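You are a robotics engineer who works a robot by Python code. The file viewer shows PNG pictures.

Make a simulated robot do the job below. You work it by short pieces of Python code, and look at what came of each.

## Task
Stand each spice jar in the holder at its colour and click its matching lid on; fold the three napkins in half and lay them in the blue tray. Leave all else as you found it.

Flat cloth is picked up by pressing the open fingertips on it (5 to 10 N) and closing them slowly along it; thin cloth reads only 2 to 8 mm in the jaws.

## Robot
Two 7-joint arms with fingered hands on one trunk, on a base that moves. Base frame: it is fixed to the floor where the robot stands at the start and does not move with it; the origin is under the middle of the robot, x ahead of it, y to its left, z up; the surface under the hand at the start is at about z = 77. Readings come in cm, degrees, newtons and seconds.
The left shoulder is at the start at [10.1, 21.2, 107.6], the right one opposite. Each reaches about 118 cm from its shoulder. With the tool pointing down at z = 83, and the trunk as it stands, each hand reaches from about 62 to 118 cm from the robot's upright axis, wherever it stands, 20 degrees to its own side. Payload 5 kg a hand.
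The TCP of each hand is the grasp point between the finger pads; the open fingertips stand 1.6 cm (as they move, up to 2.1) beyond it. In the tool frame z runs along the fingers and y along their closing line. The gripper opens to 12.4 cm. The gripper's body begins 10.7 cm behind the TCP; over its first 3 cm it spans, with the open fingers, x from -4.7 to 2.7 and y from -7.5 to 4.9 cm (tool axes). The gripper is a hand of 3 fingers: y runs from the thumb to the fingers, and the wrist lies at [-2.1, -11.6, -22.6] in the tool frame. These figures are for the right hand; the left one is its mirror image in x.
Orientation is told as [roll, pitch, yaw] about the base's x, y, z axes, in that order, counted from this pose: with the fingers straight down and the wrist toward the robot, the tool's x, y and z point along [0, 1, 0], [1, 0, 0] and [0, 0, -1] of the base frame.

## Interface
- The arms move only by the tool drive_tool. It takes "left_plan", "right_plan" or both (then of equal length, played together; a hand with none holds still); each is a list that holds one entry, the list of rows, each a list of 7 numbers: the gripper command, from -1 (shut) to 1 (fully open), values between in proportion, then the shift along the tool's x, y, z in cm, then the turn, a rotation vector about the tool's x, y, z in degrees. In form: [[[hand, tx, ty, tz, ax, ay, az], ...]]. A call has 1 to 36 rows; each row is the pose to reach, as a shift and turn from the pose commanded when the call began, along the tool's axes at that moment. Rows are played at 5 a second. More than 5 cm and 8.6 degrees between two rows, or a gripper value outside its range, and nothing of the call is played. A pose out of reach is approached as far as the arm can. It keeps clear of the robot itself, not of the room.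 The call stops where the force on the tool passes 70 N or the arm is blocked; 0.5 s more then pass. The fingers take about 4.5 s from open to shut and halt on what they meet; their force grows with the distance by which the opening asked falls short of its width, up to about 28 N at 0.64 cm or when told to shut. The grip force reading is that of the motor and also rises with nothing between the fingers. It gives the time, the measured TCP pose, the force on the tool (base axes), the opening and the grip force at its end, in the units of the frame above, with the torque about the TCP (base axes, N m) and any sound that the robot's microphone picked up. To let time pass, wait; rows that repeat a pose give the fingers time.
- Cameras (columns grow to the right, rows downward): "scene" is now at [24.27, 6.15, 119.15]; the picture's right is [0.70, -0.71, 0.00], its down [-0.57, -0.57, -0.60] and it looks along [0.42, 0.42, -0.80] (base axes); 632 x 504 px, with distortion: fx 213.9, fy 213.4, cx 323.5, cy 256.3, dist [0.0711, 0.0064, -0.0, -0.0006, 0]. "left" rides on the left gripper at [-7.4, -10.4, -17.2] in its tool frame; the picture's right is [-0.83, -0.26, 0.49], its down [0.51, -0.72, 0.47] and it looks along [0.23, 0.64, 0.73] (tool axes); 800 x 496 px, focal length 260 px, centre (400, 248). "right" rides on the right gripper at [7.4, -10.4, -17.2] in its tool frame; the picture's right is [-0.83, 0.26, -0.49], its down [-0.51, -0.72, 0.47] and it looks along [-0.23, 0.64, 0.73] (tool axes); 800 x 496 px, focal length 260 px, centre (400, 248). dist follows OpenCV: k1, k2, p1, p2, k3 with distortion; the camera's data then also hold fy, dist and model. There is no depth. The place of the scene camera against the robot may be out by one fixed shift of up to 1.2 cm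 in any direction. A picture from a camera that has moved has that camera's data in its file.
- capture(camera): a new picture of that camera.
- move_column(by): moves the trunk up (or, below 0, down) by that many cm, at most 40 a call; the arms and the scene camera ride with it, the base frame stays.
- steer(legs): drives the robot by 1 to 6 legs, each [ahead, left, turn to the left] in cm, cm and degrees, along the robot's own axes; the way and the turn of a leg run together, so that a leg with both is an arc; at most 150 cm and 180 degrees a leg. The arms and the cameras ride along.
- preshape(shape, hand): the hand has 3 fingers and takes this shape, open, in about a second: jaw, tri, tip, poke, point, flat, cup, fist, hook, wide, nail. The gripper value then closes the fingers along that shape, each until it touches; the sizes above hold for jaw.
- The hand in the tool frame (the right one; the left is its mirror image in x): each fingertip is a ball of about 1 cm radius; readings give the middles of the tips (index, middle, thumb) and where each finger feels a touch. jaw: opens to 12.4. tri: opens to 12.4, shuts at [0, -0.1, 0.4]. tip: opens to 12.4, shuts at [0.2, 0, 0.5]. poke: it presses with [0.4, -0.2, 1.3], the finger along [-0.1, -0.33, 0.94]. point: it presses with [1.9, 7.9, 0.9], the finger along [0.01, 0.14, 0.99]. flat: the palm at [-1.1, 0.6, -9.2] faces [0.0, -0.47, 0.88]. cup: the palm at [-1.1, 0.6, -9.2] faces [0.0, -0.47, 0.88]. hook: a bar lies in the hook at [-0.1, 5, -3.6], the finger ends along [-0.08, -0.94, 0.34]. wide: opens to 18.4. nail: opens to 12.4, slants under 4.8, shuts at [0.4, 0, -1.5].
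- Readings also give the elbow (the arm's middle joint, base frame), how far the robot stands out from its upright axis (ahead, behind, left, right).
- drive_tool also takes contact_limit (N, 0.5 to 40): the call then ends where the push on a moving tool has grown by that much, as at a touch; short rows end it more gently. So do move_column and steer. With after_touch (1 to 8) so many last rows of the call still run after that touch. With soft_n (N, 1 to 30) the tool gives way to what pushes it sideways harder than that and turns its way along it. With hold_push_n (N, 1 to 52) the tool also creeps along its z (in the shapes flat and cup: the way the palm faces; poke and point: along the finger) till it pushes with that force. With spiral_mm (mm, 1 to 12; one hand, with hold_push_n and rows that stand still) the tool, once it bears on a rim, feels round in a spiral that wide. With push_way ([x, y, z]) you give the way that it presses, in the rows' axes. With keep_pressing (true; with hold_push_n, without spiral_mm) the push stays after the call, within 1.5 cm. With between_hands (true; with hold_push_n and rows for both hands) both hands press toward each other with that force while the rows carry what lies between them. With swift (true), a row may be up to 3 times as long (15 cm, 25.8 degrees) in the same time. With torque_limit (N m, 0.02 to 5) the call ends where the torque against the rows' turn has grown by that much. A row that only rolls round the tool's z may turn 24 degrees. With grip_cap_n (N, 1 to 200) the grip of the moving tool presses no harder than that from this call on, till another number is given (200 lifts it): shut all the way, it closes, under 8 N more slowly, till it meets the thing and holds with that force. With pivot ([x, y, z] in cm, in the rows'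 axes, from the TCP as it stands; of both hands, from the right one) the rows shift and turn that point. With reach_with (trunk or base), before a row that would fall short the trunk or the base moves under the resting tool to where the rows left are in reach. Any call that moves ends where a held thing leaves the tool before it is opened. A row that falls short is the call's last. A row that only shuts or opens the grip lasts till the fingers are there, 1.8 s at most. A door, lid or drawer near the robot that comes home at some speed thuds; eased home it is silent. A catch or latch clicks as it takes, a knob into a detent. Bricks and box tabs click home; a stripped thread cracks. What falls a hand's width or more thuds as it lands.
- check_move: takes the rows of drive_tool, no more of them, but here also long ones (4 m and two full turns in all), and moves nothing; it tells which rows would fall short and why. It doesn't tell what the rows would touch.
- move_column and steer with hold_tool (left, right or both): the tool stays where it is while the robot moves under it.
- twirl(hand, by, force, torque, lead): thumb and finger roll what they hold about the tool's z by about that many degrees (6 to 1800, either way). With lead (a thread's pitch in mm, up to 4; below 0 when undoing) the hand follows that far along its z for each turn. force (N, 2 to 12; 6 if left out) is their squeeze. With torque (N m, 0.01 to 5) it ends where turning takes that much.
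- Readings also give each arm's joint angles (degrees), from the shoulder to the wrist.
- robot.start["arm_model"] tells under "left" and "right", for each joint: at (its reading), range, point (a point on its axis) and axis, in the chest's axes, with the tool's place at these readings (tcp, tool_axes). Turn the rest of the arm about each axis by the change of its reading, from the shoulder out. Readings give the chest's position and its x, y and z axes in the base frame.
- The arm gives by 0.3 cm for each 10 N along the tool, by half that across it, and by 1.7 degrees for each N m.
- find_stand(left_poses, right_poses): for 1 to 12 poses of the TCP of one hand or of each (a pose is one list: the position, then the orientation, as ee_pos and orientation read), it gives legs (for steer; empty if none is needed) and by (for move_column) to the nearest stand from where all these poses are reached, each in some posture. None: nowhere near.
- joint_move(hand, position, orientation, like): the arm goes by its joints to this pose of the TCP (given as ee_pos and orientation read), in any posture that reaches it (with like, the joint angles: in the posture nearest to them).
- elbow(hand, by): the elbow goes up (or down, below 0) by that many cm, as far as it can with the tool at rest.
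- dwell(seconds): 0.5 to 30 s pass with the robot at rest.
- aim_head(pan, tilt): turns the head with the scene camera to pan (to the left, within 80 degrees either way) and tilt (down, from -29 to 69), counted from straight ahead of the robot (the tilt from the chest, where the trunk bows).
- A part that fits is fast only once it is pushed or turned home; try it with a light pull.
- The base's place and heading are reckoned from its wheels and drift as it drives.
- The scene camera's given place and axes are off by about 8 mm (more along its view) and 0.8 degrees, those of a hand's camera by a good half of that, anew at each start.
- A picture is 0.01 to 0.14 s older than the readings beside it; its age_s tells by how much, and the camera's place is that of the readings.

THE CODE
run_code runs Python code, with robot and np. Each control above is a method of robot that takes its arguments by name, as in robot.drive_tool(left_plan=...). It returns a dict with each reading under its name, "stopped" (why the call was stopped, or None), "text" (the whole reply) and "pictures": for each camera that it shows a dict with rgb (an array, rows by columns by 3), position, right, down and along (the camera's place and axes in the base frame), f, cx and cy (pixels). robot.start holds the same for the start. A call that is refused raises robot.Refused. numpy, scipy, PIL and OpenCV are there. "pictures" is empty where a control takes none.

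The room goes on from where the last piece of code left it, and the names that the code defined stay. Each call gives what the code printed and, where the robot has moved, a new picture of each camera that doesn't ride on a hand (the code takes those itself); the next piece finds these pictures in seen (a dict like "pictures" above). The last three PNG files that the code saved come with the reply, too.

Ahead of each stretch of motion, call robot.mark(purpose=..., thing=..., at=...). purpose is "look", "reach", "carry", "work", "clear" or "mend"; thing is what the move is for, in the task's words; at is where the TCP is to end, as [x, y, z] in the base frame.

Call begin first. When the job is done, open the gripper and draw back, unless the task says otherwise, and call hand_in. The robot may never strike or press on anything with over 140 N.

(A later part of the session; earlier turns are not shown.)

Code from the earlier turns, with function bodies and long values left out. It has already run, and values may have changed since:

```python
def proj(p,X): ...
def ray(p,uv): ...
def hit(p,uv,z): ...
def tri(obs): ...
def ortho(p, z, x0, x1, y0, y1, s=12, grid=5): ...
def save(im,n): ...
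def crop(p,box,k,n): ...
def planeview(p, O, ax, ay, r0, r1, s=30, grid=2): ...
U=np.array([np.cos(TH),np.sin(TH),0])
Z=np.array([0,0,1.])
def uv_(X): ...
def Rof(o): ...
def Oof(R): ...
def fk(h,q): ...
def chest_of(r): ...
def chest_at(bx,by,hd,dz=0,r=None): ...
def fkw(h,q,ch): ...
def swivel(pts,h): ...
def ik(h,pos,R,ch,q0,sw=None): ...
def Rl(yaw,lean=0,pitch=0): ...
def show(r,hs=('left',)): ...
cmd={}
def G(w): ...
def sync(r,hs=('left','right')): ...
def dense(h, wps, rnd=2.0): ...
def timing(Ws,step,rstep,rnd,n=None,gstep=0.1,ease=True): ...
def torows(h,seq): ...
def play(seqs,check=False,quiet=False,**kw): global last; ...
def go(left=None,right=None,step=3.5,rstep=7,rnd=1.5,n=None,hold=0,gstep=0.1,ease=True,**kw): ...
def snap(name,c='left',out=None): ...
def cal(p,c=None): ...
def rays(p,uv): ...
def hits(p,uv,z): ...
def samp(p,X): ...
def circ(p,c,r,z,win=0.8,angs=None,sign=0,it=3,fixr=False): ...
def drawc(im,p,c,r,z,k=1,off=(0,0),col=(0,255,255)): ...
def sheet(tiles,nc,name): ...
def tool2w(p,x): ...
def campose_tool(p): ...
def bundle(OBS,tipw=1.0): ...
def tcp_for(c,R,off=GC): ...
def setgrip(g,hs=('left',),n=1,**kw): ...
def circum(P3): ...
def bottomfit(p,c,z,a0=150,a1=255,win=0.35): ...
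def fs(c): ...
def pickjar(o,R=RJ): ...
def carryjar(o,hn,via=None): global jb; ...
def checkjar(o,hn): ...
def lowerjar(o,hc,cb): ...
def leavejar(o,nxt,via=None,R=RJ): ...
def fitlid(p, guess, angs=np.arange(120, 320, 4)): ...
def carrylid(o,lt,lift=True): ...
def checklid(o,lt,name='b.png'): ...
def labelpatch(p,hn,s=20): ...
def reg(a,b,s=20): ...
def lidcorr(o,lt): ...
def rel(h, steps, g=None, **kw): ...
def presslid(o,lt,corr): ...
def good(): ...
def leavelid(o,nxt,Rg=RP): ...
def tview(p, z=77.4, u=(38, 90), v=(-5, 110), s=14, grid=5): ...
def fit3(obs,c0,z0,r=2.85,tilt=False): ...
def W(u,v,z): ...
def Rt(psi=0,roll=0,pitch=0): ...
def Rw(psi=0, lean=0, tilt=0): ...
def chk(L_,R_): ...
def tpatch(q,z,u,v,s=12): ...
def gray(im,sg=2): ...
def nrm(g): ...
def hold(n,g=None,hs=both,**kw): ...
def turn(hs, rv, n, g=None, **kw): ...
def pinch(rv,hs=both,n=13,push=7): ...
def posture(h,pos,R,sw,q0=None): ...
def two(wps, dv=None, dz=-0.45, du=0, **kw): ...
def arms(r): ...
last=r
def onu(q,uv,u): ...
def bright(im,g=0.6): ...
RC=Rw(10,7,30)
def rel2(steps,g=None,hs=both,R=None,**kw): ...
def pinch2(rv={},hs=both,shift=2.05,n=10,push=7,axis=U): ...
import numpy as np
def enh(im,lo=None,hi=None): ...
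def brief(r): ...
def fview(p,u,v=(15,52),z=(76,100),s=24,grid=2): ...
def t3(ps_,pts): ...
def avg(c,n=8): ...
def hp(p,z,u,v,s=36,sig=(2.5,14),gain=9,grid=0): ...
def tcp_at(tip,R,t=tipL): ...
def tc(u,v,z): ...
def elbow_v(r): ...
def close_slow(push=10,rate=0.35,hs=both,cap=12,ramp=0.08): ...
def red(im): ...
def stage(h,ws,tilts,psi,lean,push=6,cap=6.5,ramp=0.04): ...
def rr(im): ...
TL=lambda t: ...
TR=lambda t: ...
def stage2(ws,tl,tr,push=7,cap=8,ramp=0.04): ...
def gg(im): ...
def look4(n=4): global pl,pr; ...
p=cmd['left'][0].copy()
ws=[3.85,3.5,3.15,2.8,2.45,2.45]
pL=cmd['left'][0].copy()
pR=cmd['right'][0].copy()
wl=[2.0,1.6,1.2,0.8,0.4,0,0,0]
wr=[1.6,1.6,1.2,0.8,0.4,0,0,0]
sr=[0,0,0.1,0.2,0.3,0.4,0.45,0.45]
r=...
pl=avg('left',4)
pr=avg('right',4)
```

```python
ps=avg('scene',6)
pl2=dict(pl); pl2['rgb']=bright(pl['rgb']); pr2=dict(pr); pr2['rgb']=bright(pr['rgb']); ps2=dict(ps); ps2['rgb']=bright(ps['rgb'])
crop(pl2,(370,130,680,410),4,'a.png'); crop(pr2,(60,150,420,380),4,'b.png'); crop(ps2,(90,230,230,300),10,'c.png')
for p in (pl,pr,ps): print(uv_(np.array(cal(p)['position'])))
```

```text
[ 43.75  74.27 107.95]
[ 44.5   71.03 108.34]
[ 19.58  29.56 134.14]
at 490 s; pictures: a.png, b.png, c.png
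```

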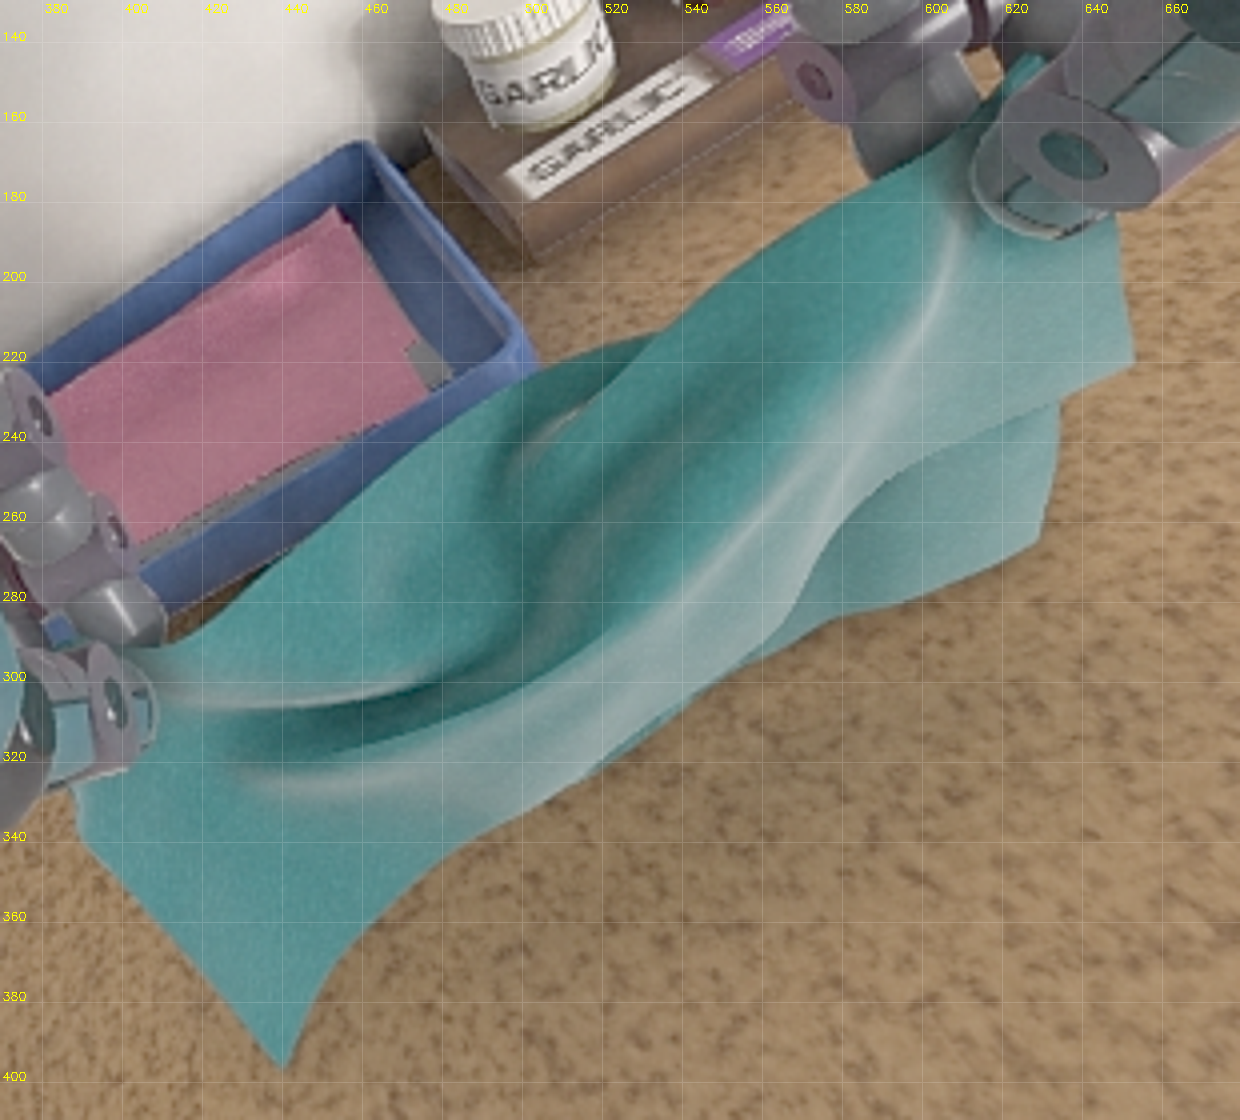

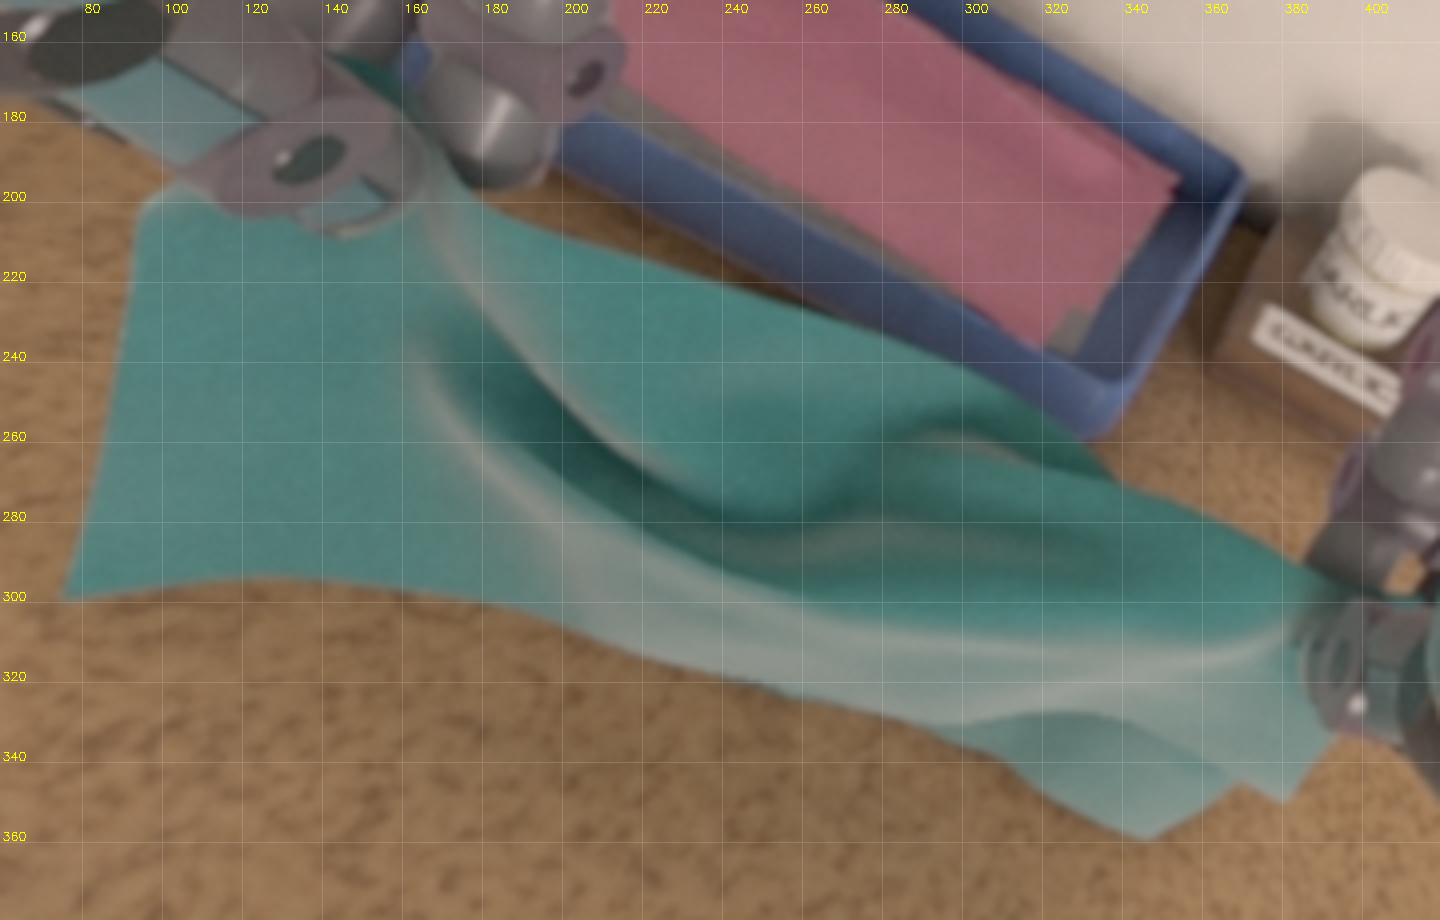

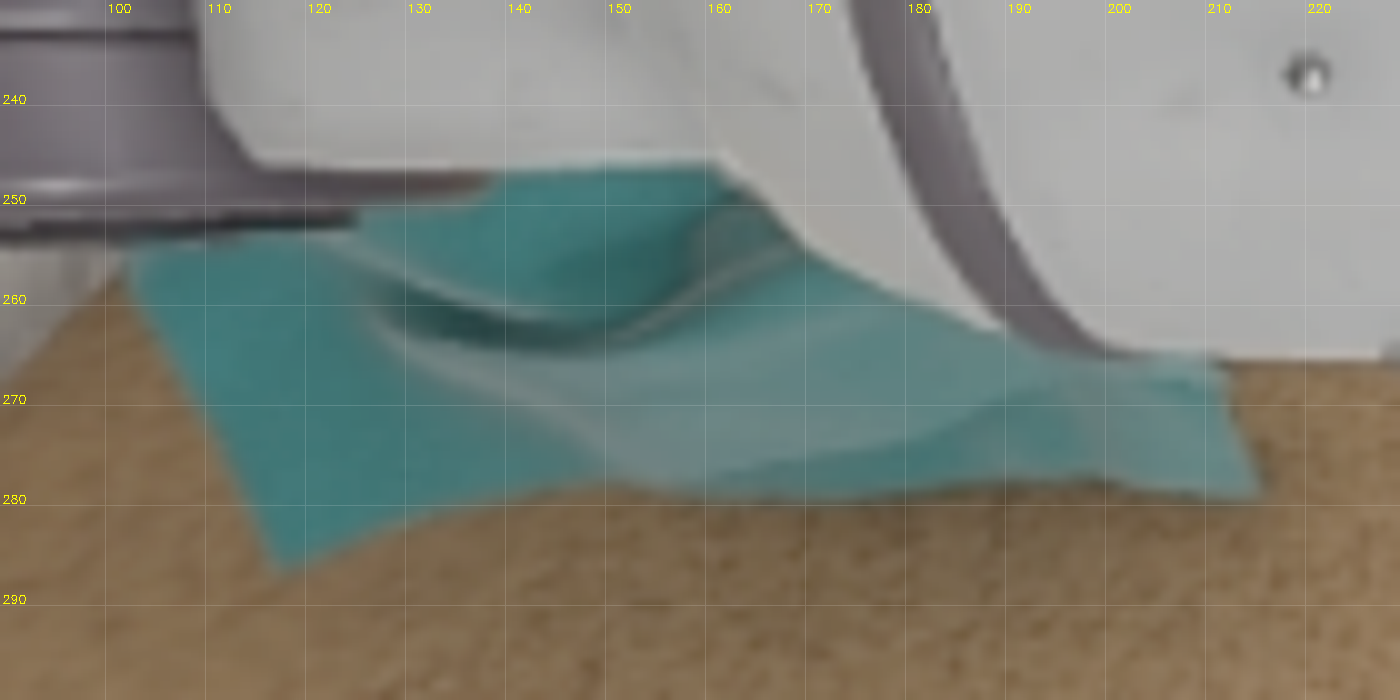

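```python
print('near-left',t3([pl,pr,ps],[(440,397),(75.5,299.5),(117,287)]))
print('near-right',t3([pl,pr,ps],[(653,220),(381,350.5),(211.5,266)]), t3([pl,pr],[(653,220),(381,350.5)]))
print('far-right',t3([pl,pr,ps],[(629,265),(346,360),(216,279.5)]), t3([pl,pr],[(629,265),(346,360)]))
print('left edge kink',t3([pl,pr],[(389,338),(95,201)]))
print('tip right',t3([pl,pr],[(627,143),(414,298)]))
```

```text
near-left (array([51.86, 84.8 , 82.36]), [0.03, 0.05, 0.06])
near-right (array([56.77, 61.72, 84.97]), [0.11, 0.23, 0.32]) (array([56.78, 61.61, 84.6 ]), [0.08, 0.08])
far-right (array([57.23, 63.06, 78.15]), [0.11, 0.04, 0.07]) (array([57.15, 63.14, 78.42]), [0.07, 0.07])
left edge kink (array([54.7 , 84.25, 90.87]), [0.03, 0.03])
tip right (array([56.98, 63.6 , 93.83]), [0.04, 0.04])
at 490 s; pictures: none, as the robot has not moved
```

```python
RB=Rw(9,6.5,25)
L_=[(W(62.5,88,95.5),RB),(W(68.5,94.2,96.6),RC)]
R_=[(W(62.7,69.5,94.9),RB),(W(69.0,75.7,95.7),RC)]
r=go(left=L_,right=R_,step=2.2,rnd=2,check=True)
arms(last)
```

```text
every row is in reach
left fingertips at the last pose, as now bent (base frame): [[55.0, 103.2, 96.5], [53.8, 105.3, 96.6], [53.2, 103.3, 95.9]]
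right fingertips at the last pose, as now bent (base frame): [[57.6, 86.6, 95.4], [58.0, 84.3, 95.2], [56.2, 85.3, 94.6]]
left tcp [56.45 82.37 92.59] swivel 48 elbow [ 3. 87. 92.] bulge [ 27.  86. 105.] wrist [ 42.  84. 113.]
right tcp [56.35 63.78 91.95] swivel 75 elbow [ 48.  17. 109.] bulge [ 45.  44. 111.] wrist [ 42.  61. 113.]
at 490 s; pictures: scene
```

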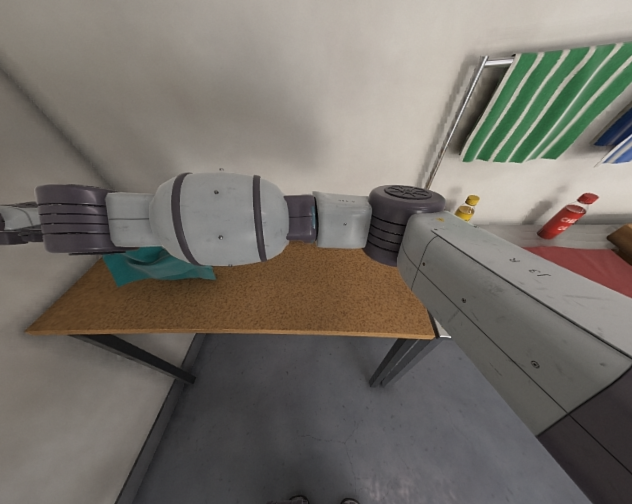

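```python
robot.mark(purpose='carry',thing='teal napkin',at=W(68.5,94.2,96.6).tolist())
r=go(left=L_[:1],right=R_[:1],step=2.0,quiet=True); brief(r); arms(r)
if not r['stopped'] and elbow_v(r)<88.5:
    r=go(left=L_[1:],right=R_[1:],step=1.8,quiet=True); brief(r); arms(r)
pl=avg('left',4); pr=avg('right',4); ps=avg('scene',4)
save(bright(np.vstack([pl['rgb'],pr['rgb']])),'a.png')
```

```text
t 491.8 None
  left [62.63 88.07 95.3 ] F [-0.1, -0.2, 0.3] w 0.25 gf 17.3 tips [[-0.88, 1.12, 0.5], [1.55, 0.82, 0.29], [-0.04, -0.57, 0.19]] touch None
  right [62.77 69.61 94.37] F [0.2, 0.1, -0.7] w 0.47 gf 17.4 tips [[0.84, 1.17, 0.37], [-1.51, 0.74, 0.28], [0.09, -0.65, 0.09]] touch None
left tcp [62.63 88.07 95.3 ] swivel 41 elbow [ 4. 83. 88.] bulge [ 28.  86. 101.] wrist [ 43.  86. 111.]
right tcp [62.77 69.61 94.37] swivel 80 elbow [ 48.  19. 110.] bulge [ 46.  46. 110.] wrist [ 43.  63. 110.]
t 493.7 None
  left [68.63 94.26 96.42] F [0.6, -0.5, 0.4] w 0.25 gf 17.1 tips [[-0.88, 1.12, 0.5], [1.55, 0.82, 0.29], [-0.04, -0.57, 0.19]] touch None
  right [69.04 75.84 95.18] F [0.4, 0.3, -0.5] w 0.47 gf 17.1 tips [[0.84, 1.17, 0.37], [-1.51, 0.74, 0.28], [0.09, -0.65, 0.09]] touch None
left tcp [68.63 94.26 96.42] swivel 39 elbow [ 9. 84. 89.] bulge [ 33.  90. 101.] wrist [ 47.  91. 110.]
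right tcp [69.04 75.84 95.18] swivel 82 elbow [ 46.  25. 112.] bulge [ 49.  52. 110.] wrist [ 49.  69. 109.]
at 494 s; pictures: scene, a.png
```

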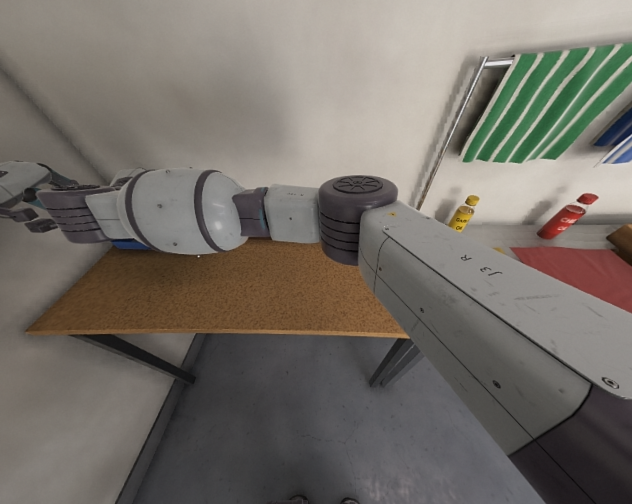

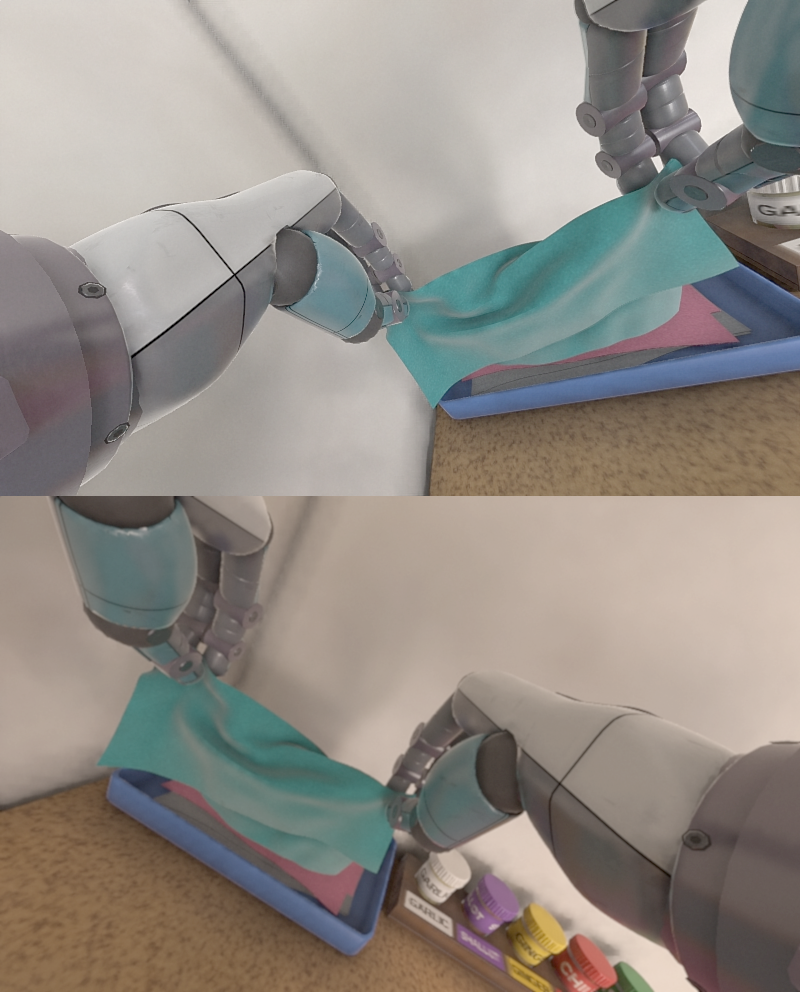

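```python
pl2=dict(pl); pl2['rgb']=bright(pl['rgb']); pr2=dict(pr); pr2['rgb']=bright(pr['rgb'])
crop(pl2,(380,150,780,430),4,'a.png'); crop(pr2,(85,160,425,470),4,'b.png')
for p in (pl,pr): print(uv_(np.array(cal(p)['position'])))
```

```text
[ 52.82  82.95 105.67]
[ 50.57  79.64 105.53]
at 494 s; pictures: a.png, b.png
```

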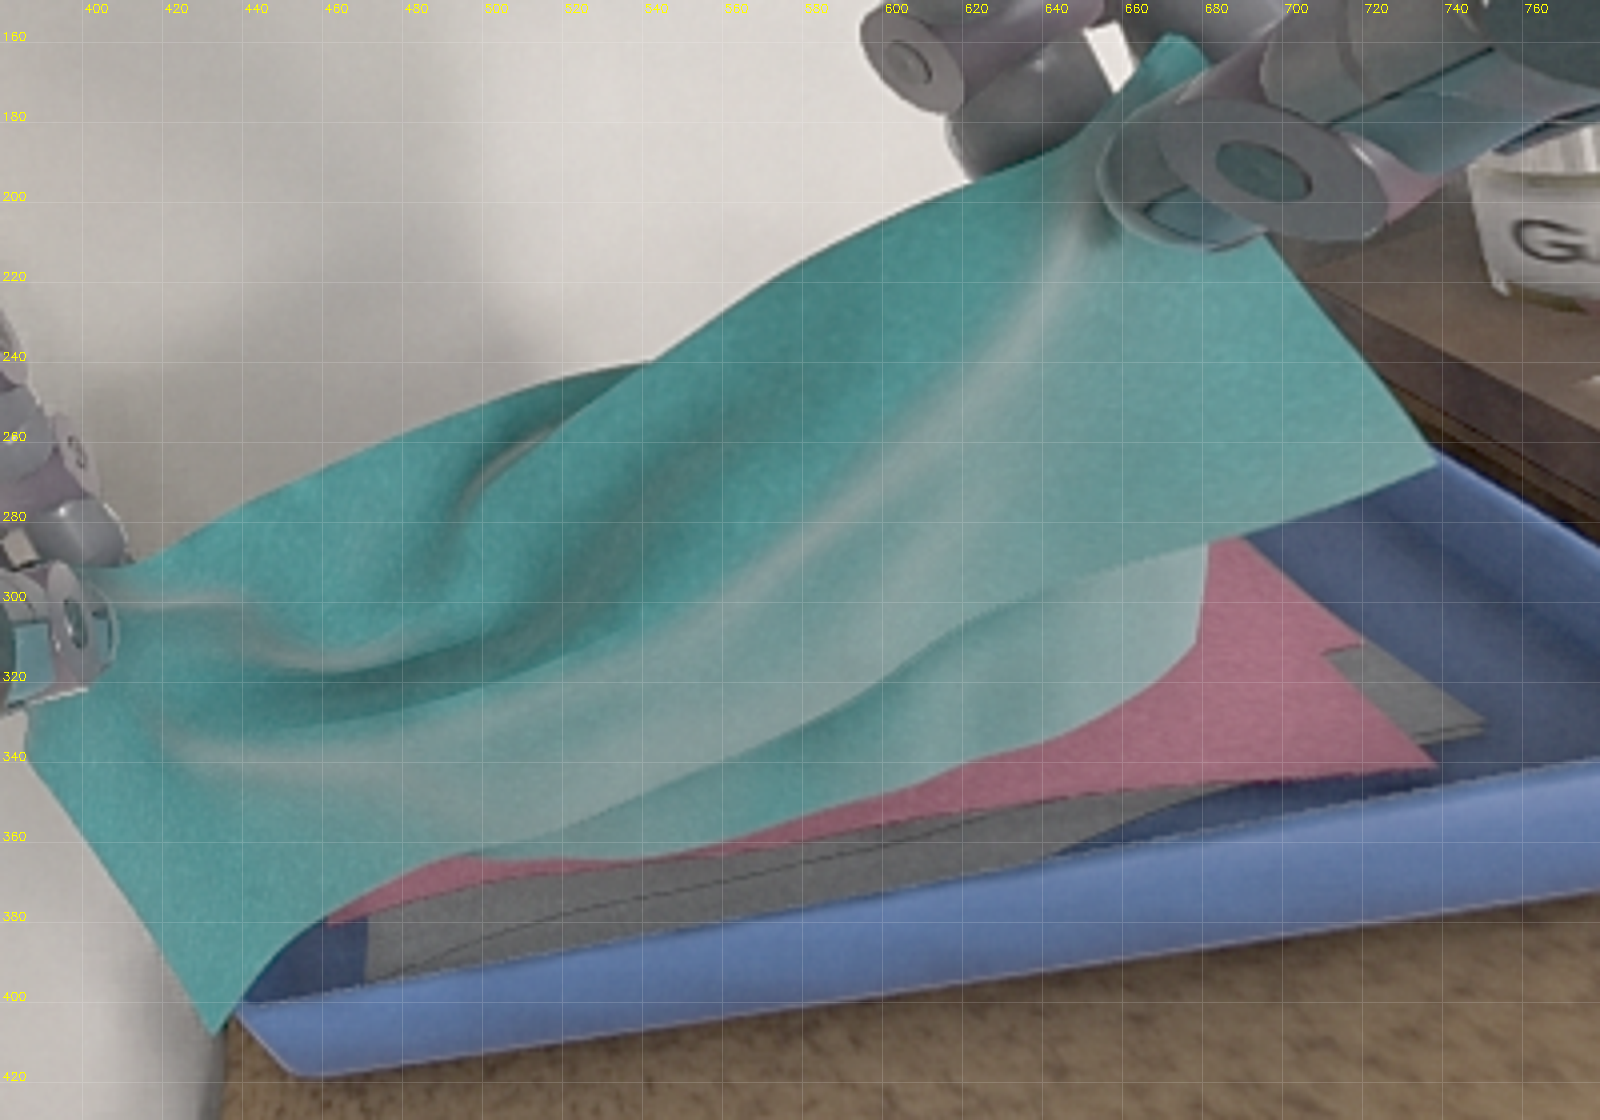

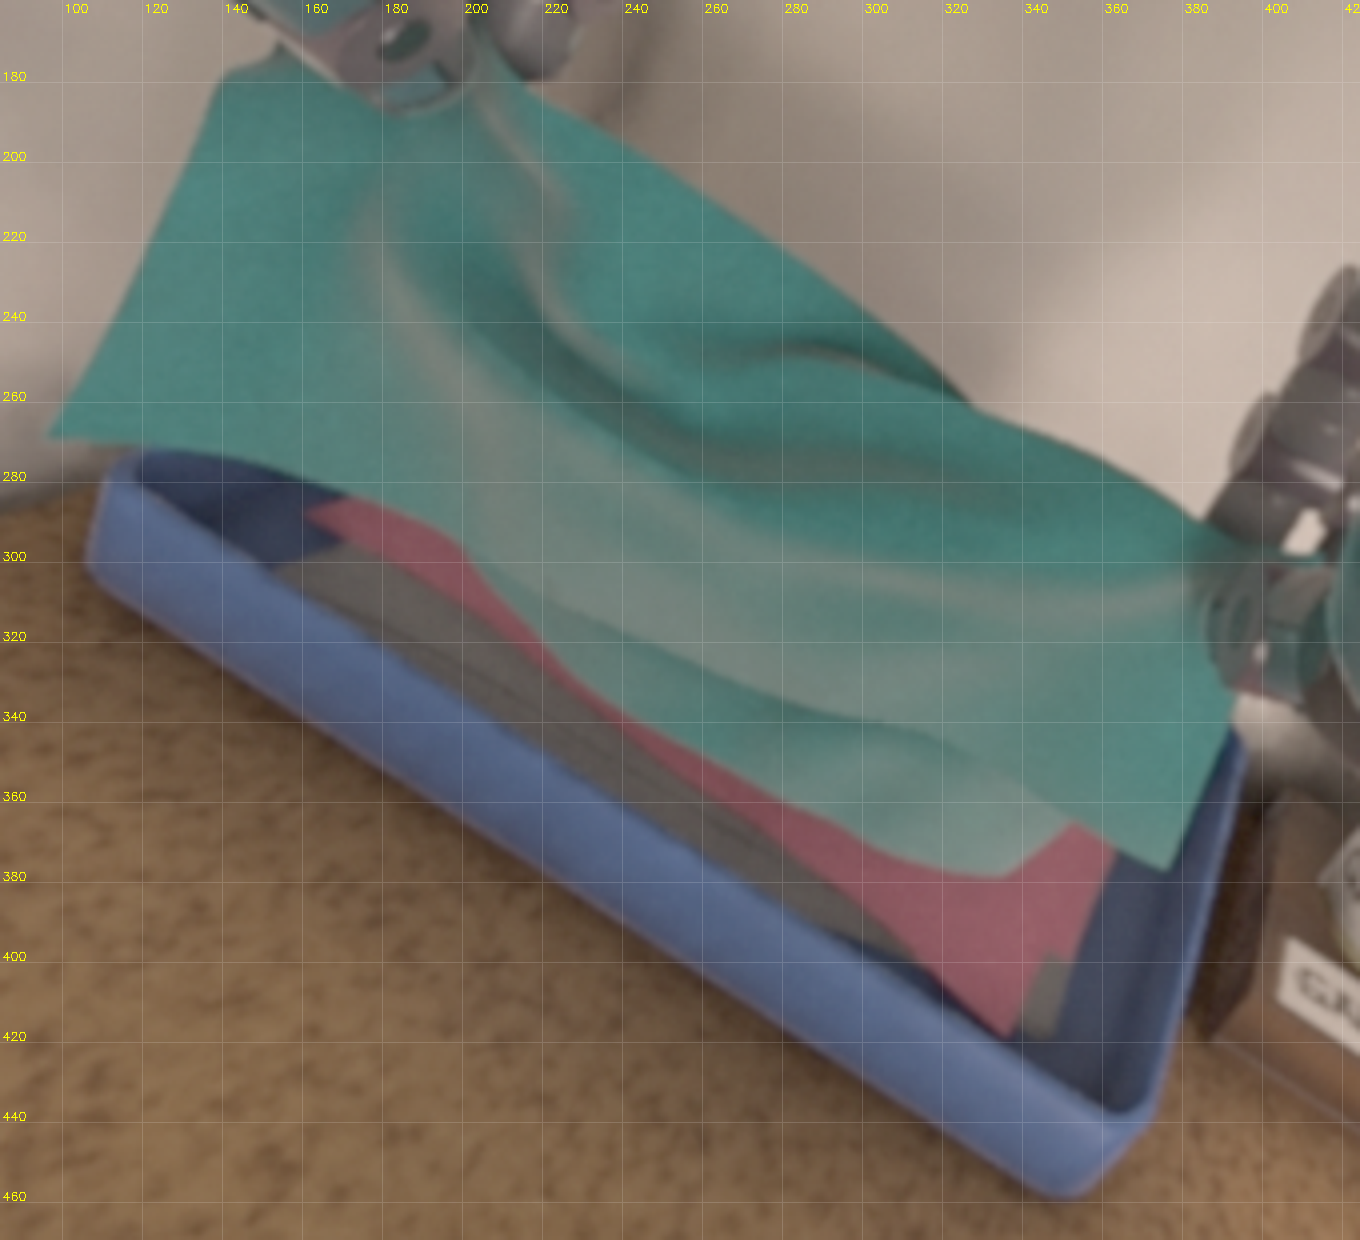

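```python
P=[pl,pr]
print('near-left',t3(P,[(433,408.5),(96,268)]))
print('near-right',t3(P,[(739,265.5),(376.5,377)]))
print('far-right',t3(P,[(678,312),(335,378.5)]))
print('pink top right',t3(P,[(739,341),(336.5,419)]))
print('pink top left',t3(P,[(460,380.5),(160.5,288)]))
print('pink low right',t3(P,[(720,310.5),(351,399)]))
print('grey right',t3(P,[(751,332),(348,418)]))
print('kink',t3(P,[(386,338),(140,179)]))
# where would the far layer's edge be for given heights
def onz(p,q,z):
    c=cal(p); d=np.array(c['along'])+np.array(c['right'])*(q[0]-c['cx'])/c['f']+np.array(c['down'])*(q[1]-c['cy'])/c['f']
    o=np.array(c['position']); return uv_(o+d*(z-o[2])/d[2])
for z in (82,83,84,85):
    print(z,'L',[onz(pl,q,z)[:2].round(1).tolist() for q in [(495,364),(540,364),(580,354),(620,340),(660,325)]])
    print(z,'R',[onz(pr,q,z)[:2].round(1).tolist() for q in [(201,298),(225,328),(260,353),(290,366),(315,376)]])
```

```text
near-left (array([65.12, 95.62, 87.5 ]), [0.2, 0.2])
near-right (array([70.04, 73.6 , 88.03]), [0.19, 0.19])
far-right (array([72.53, 76.25, 82.65]), [0.17, 0.17])
pink top right (array([71.89, 73.56, 78.71]), [0.21, 0.21])
pink top left (array([73.73, 97.78, 79.16]), [0.18, 0.18])
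pink low right (array([74.34, 73.  , 79.47]), [0.21, 0.21])
grey right (array([72.62, 72.41, 78.65]), [0.09, 0.09])
kink (array([65.7 , 94.95, 95.22]), [0.23, 0.23])
82 L [[72.6, 92.0], [71.5, 87.6], [71.5, 84.0], [72.0, 80.7], [72.5, 77.6]]
82 R [[72.6, 92.8], [71.0, 88.5], [70.7, 84.2], [71.3, 81.0], [71.8, 78.3]]
83 L [[71.8, 91.6], [70.7, 87.4], [70.8, 84.0], [71.2, 80.8], [71.7, 77.8]]
83 R [[71.6, 92.2], [70.2, 88.1], [69.9, 84.0], [70.4, 80.9], [71.0, 78.3]]
84 L [[71.0, 91.2], [69.9, 87.2], [70.0, 83.9], [70.4, 80.9], [70.8, 78.1]]
84 R [[70.7, 91.6], [69.3, 87.7], [69.0, 83.8], [69.5, 80.9], [70.0, 78.4]]
85 L [[70.1, 90.8], [69.1, 87.0], [69.2, 83.9], [69.6, 81.0], [70.0, 78.3]]
85 R [[69.8, 91.1], [68.4, 87.4], [68.2, 83.6], [68.6, 80.8], [69.1, 78.4]]
at 494 s; pictures: none, as the robot has not moved
```

```python
robot.mark(purpose='work',thing='teal napkin',at=W(71,94.5,88.4).tolist())
L_=[(W(68.2,92.3,93.0),RC),(W(68.4,93.0,89.9),RC),(W(70.8,94.4,88.4),RC)]
R_=[(W(68.5,73.8,91.6),RC),(W(69.8,74.6,88.9),RC),(W(70.8,76.0,87.2),RC)]
r=go(left=L_,right=R_,step=1.0,rnd=0.7,quiet=True); brief(r); arms(r)
pl=avg('left',4); pr=avg('right',4)
pl2=dict(pl); pl2['rgb']=bright(pl['rgb']); pr2=dict(pr); pr2['rgb']=bright(pr['rgb'])
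crop(pl2,(360,120,800,470),3,'a.png'); crop(pr2,(40,130,440,470),3,'b.png')
```

```text
t 497.2 None
  left [70.9  94.51 88.16] F [0.2, -0.2, 0.4] w 0.25 gf 16.4 tips [[-0.88, 1.12, 0.5], [1.55, 0.82, 0.29], [-0.04, -0.57, 0.19]] touch None
  right [70.82 76.07 86.68] F [0.8, 0.1, -0.7] w 0.47 gf 17.6 tips [[0.84, 1.17, 0.37], [-1.51, 0.74, 0.28], [0.09, -0.65, 0.09]] touch None
left tcp [70.9  94.51 88.16] swivel 39 elbow [ 9. 82. 87.] bulge [34. 89. 95.] wrist [ 49.  92. 102.]
right tcp [70.82 76.07 86.68] swivel 72 elbow [ 43.  26. 104.] bulge [ 49.  52. 101.] wrist [ 50.  69. 100.]
at 497 s; pictures: scene, a.png, b.png
```

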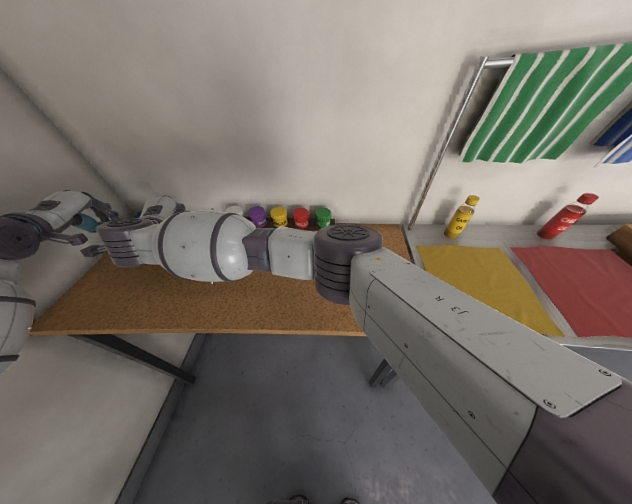

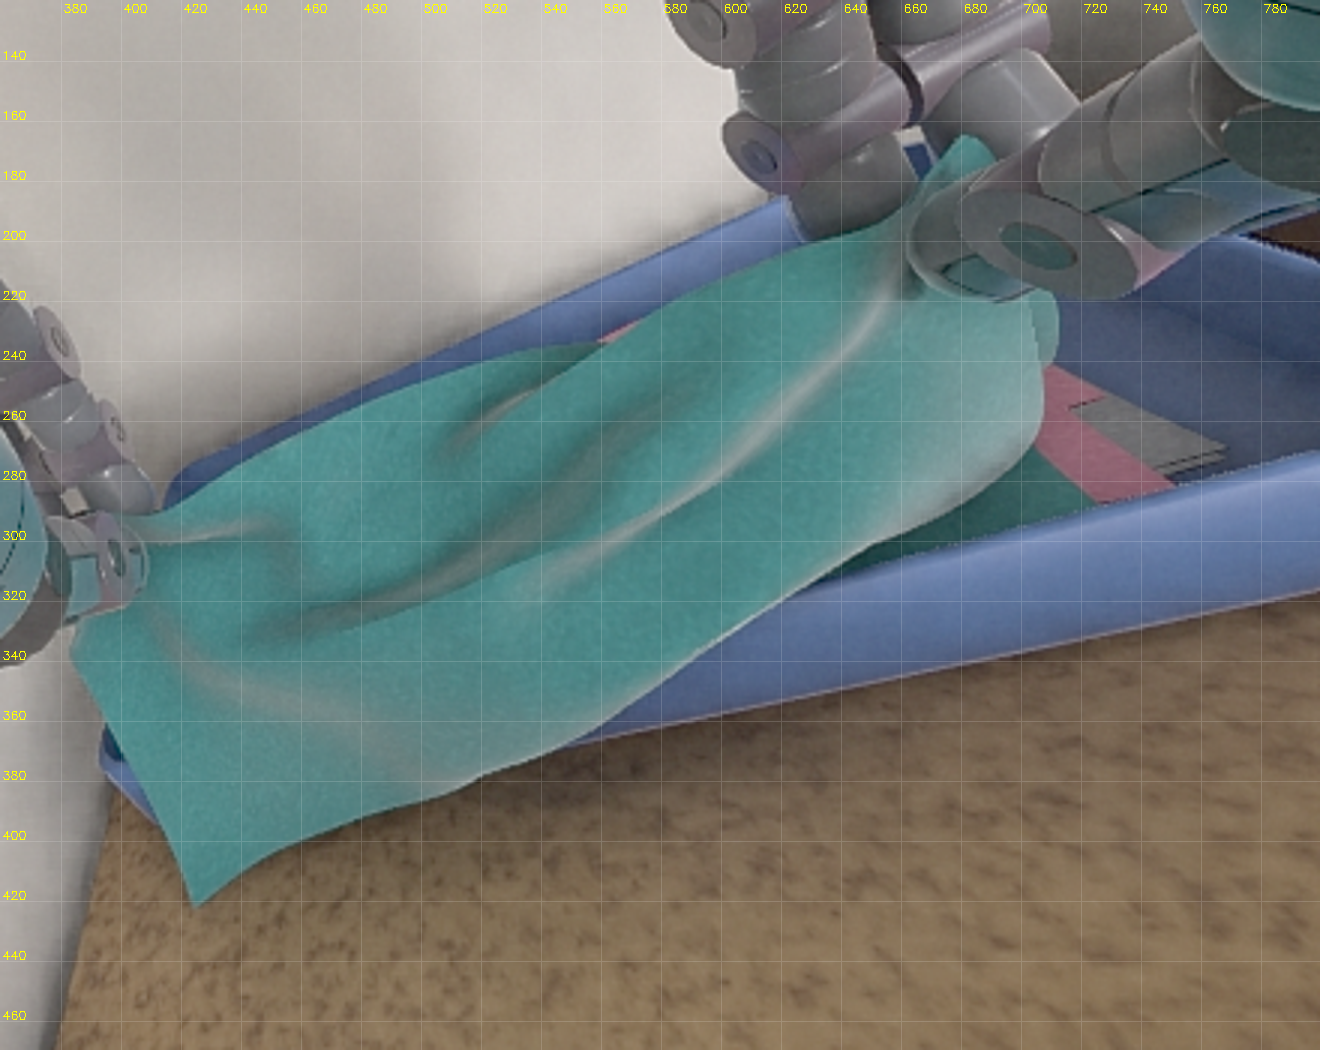

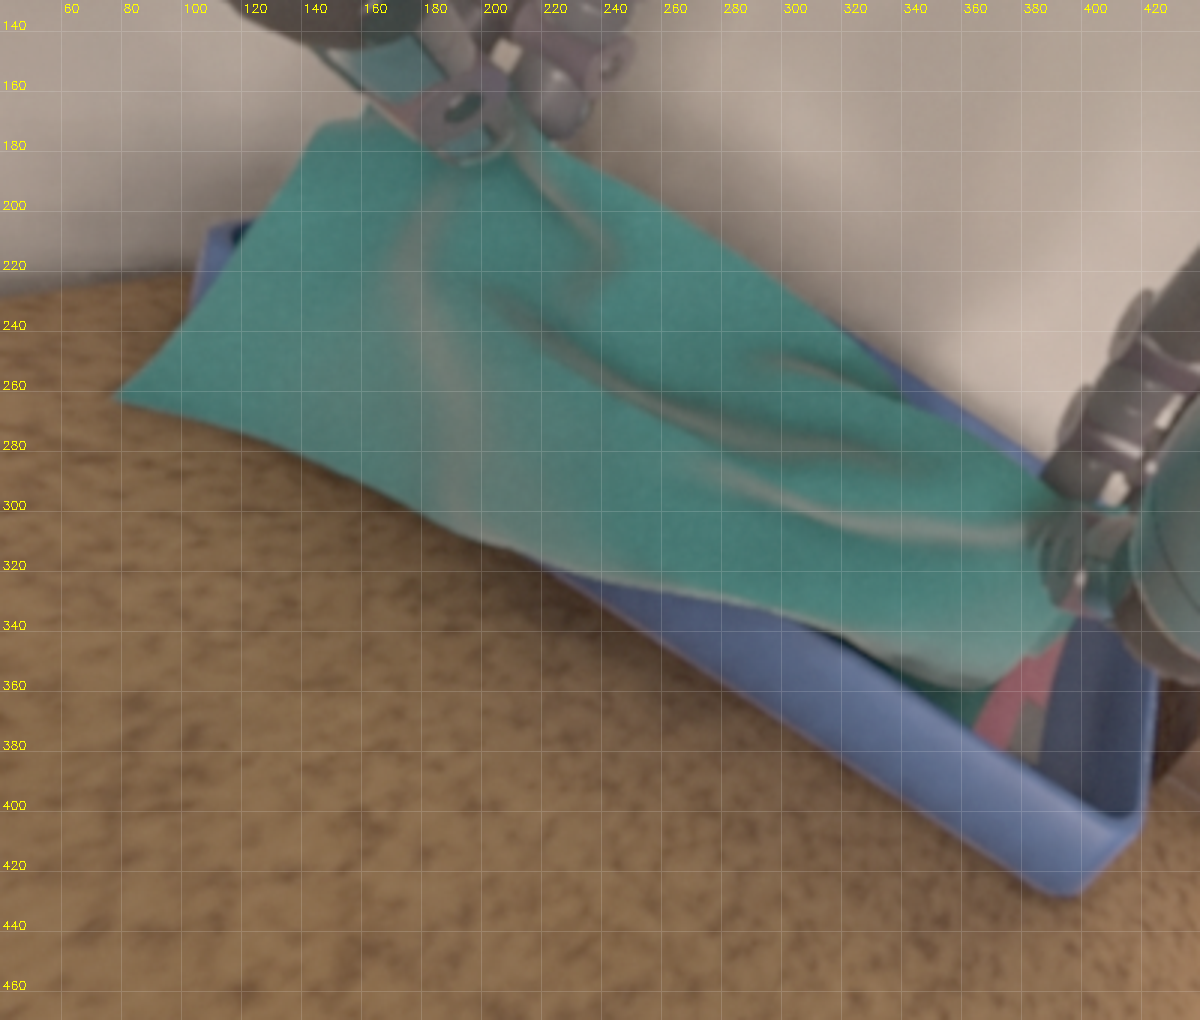

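```python
pl=avg('left',10); pr=avg('right',10)
pl2=dict(pl); pl2['rgb']=bright(pl['rgb'],0.5); pr2=dict(pr); pr2['rgb']=bright(pr['rgb'],0.5)
crop(pl2,(610,195,760,330),8,'a.png'); crop(pr2,(280,300,420,400),9,'b.png')
for z in (79,80,81,82,83):
    print(z,'L',[onz(pl,q,z)[:2].round(1).tolist() for q in [(707,250),(703,268),(680,287),(650,301),(620,318),(727,288)]])
    print(z,'R',[onz(pr,q,z)[:2].round(1).tolist() for q in [(385,347),(366,359),(345,355),(320,342),(290,333),(363,373)]])
```

```text
79 L [[75.6, 73.5], [74.0, 74.7], [73.0, 76.5], [72.5, 78.5], [71.8, 80.7], [71.9, 74.8]]
79 R [[76.6, 73.8], [73.4, 75.4], [72.4, 77.4], [72.0, 80.1], [71.1, 82.7], [71.6, 75.2]]
80 L [[74.5, 74.0], [73.0, 75.1], [72.0, 76.9], [71.6, 78.8], [70.9, 80.8], [71.0, 75.3]]
80 R [[75.2, 74.2], [72.2, 75.6], [71.2, 77.6], [71.0, 80.1], [70.0, 82.6], [70.6, 75.5]]
81 L [[73.4, 74.5], [72.0, 75.6], [71.0, 77.3], [70.6, 79.0], [70.0, 80.9], [70.1, 75.7]]
81 R [[73.9, 74.5], [71.1, 75.9], [70.1, 77.7], [69.9, 80.1], [69.0, 82.4], [69.5, 75.7]]
82 L [[72.3, 75.1], [71.0, 76.0], [70.1, 77.6], [69.7, 79.3], [69.1, 81.1], [69.2, 76.2]]
82 R [[72.5, 74.8], [69.9, 76.1], [69.0, 77.8], [68.8, 80.0], [67.9, 82.3], [68.4, 76.0]]
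83 L [[71.2, 75.6], [69.9, 76.5], [69.1, 78.0], [68.7, 79.5], [68.2, 81.2], [68.2, 76.6]]
83 R [[71.2, 75.2], [68.7, 76.4], [67.9, 78.0], [67.7, 80.0], [66.9, 82.1], [67.4, 76.2]]
at 497 s; pictures: a.png, b.png
```

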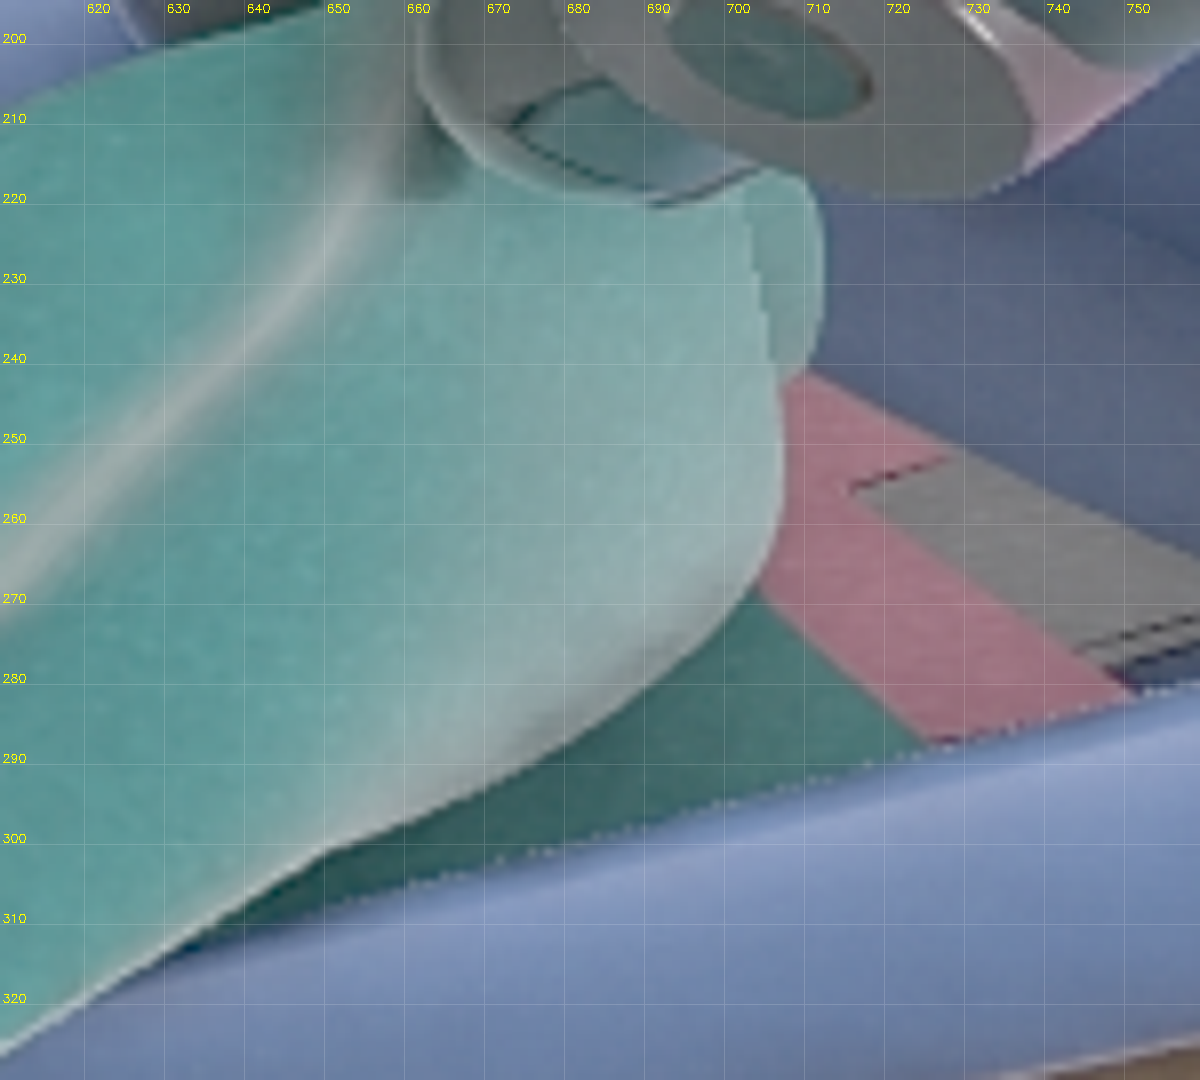

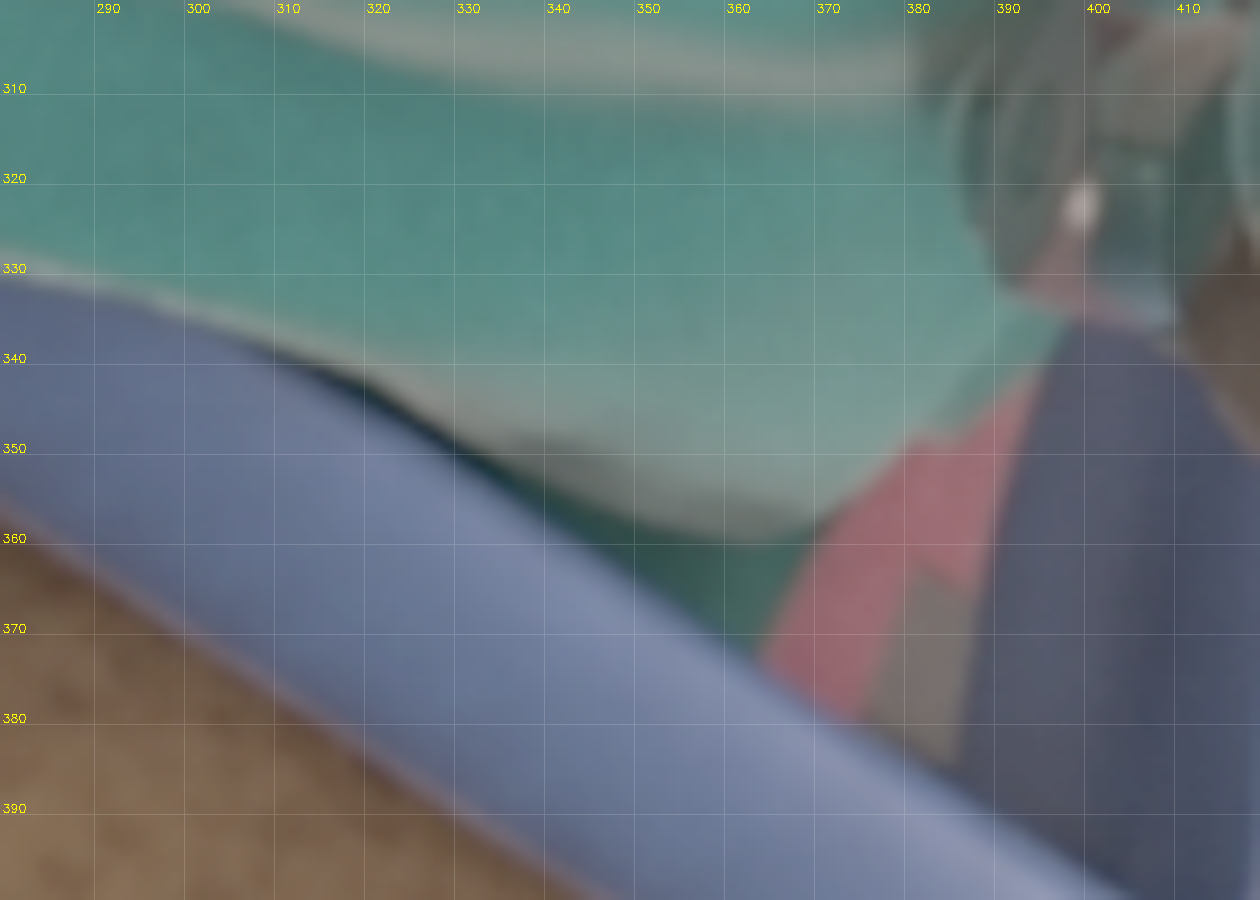

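```python
robot.mark(purpose='work',thing='teal napkin',at=W(73,94.5,88.5).tolist())
L_=[(W(71.6,94.5,88.9),RC),(W(73.2,94.5,88.7),RC)]
R_=[(W(70.9,76.1,88.6),RC),(W(72.2,76.1,88.6),RC)]
r=go(left=L_,right=R_,step=0.8,rnd=0.5,quiet=True); brief(r)
def look2(n=5):
    global pl,pr
    pl=avg('left',n); pr=avg('right',n)
    pl2=dict(pl); pl2['rgb']=bright(pl['rgb']); pr2=dict(pr); pr2['rgb']=bright(pr['rgb'])
    crop(pl2,(360,120,800,470),3,'a.png'); crop(pr2,(40,130,440,470),3,'b.png')
look2()
```

```text
t 498.8 None
  left [73.26 94.63 88.52] F [0.0, -0.4, 0.3] w 0.25 gf 17.0 tips [[-0.88, 1.12, 0.5], [1.55, 0.82, 0.29], [-0.04, -0.57, 0.19]] touch None
  right [72.2  76.25 88.07] F [0.4, 0.2, -0.4] w 0.47 gf 16.9 tips [[0.84, 1.17, 0.37], [-1.51, 0.74, 0.28], [0.09, -0.65, 0.09]] touch None
at 499 s; pictures: scene, a.png, b.png
```

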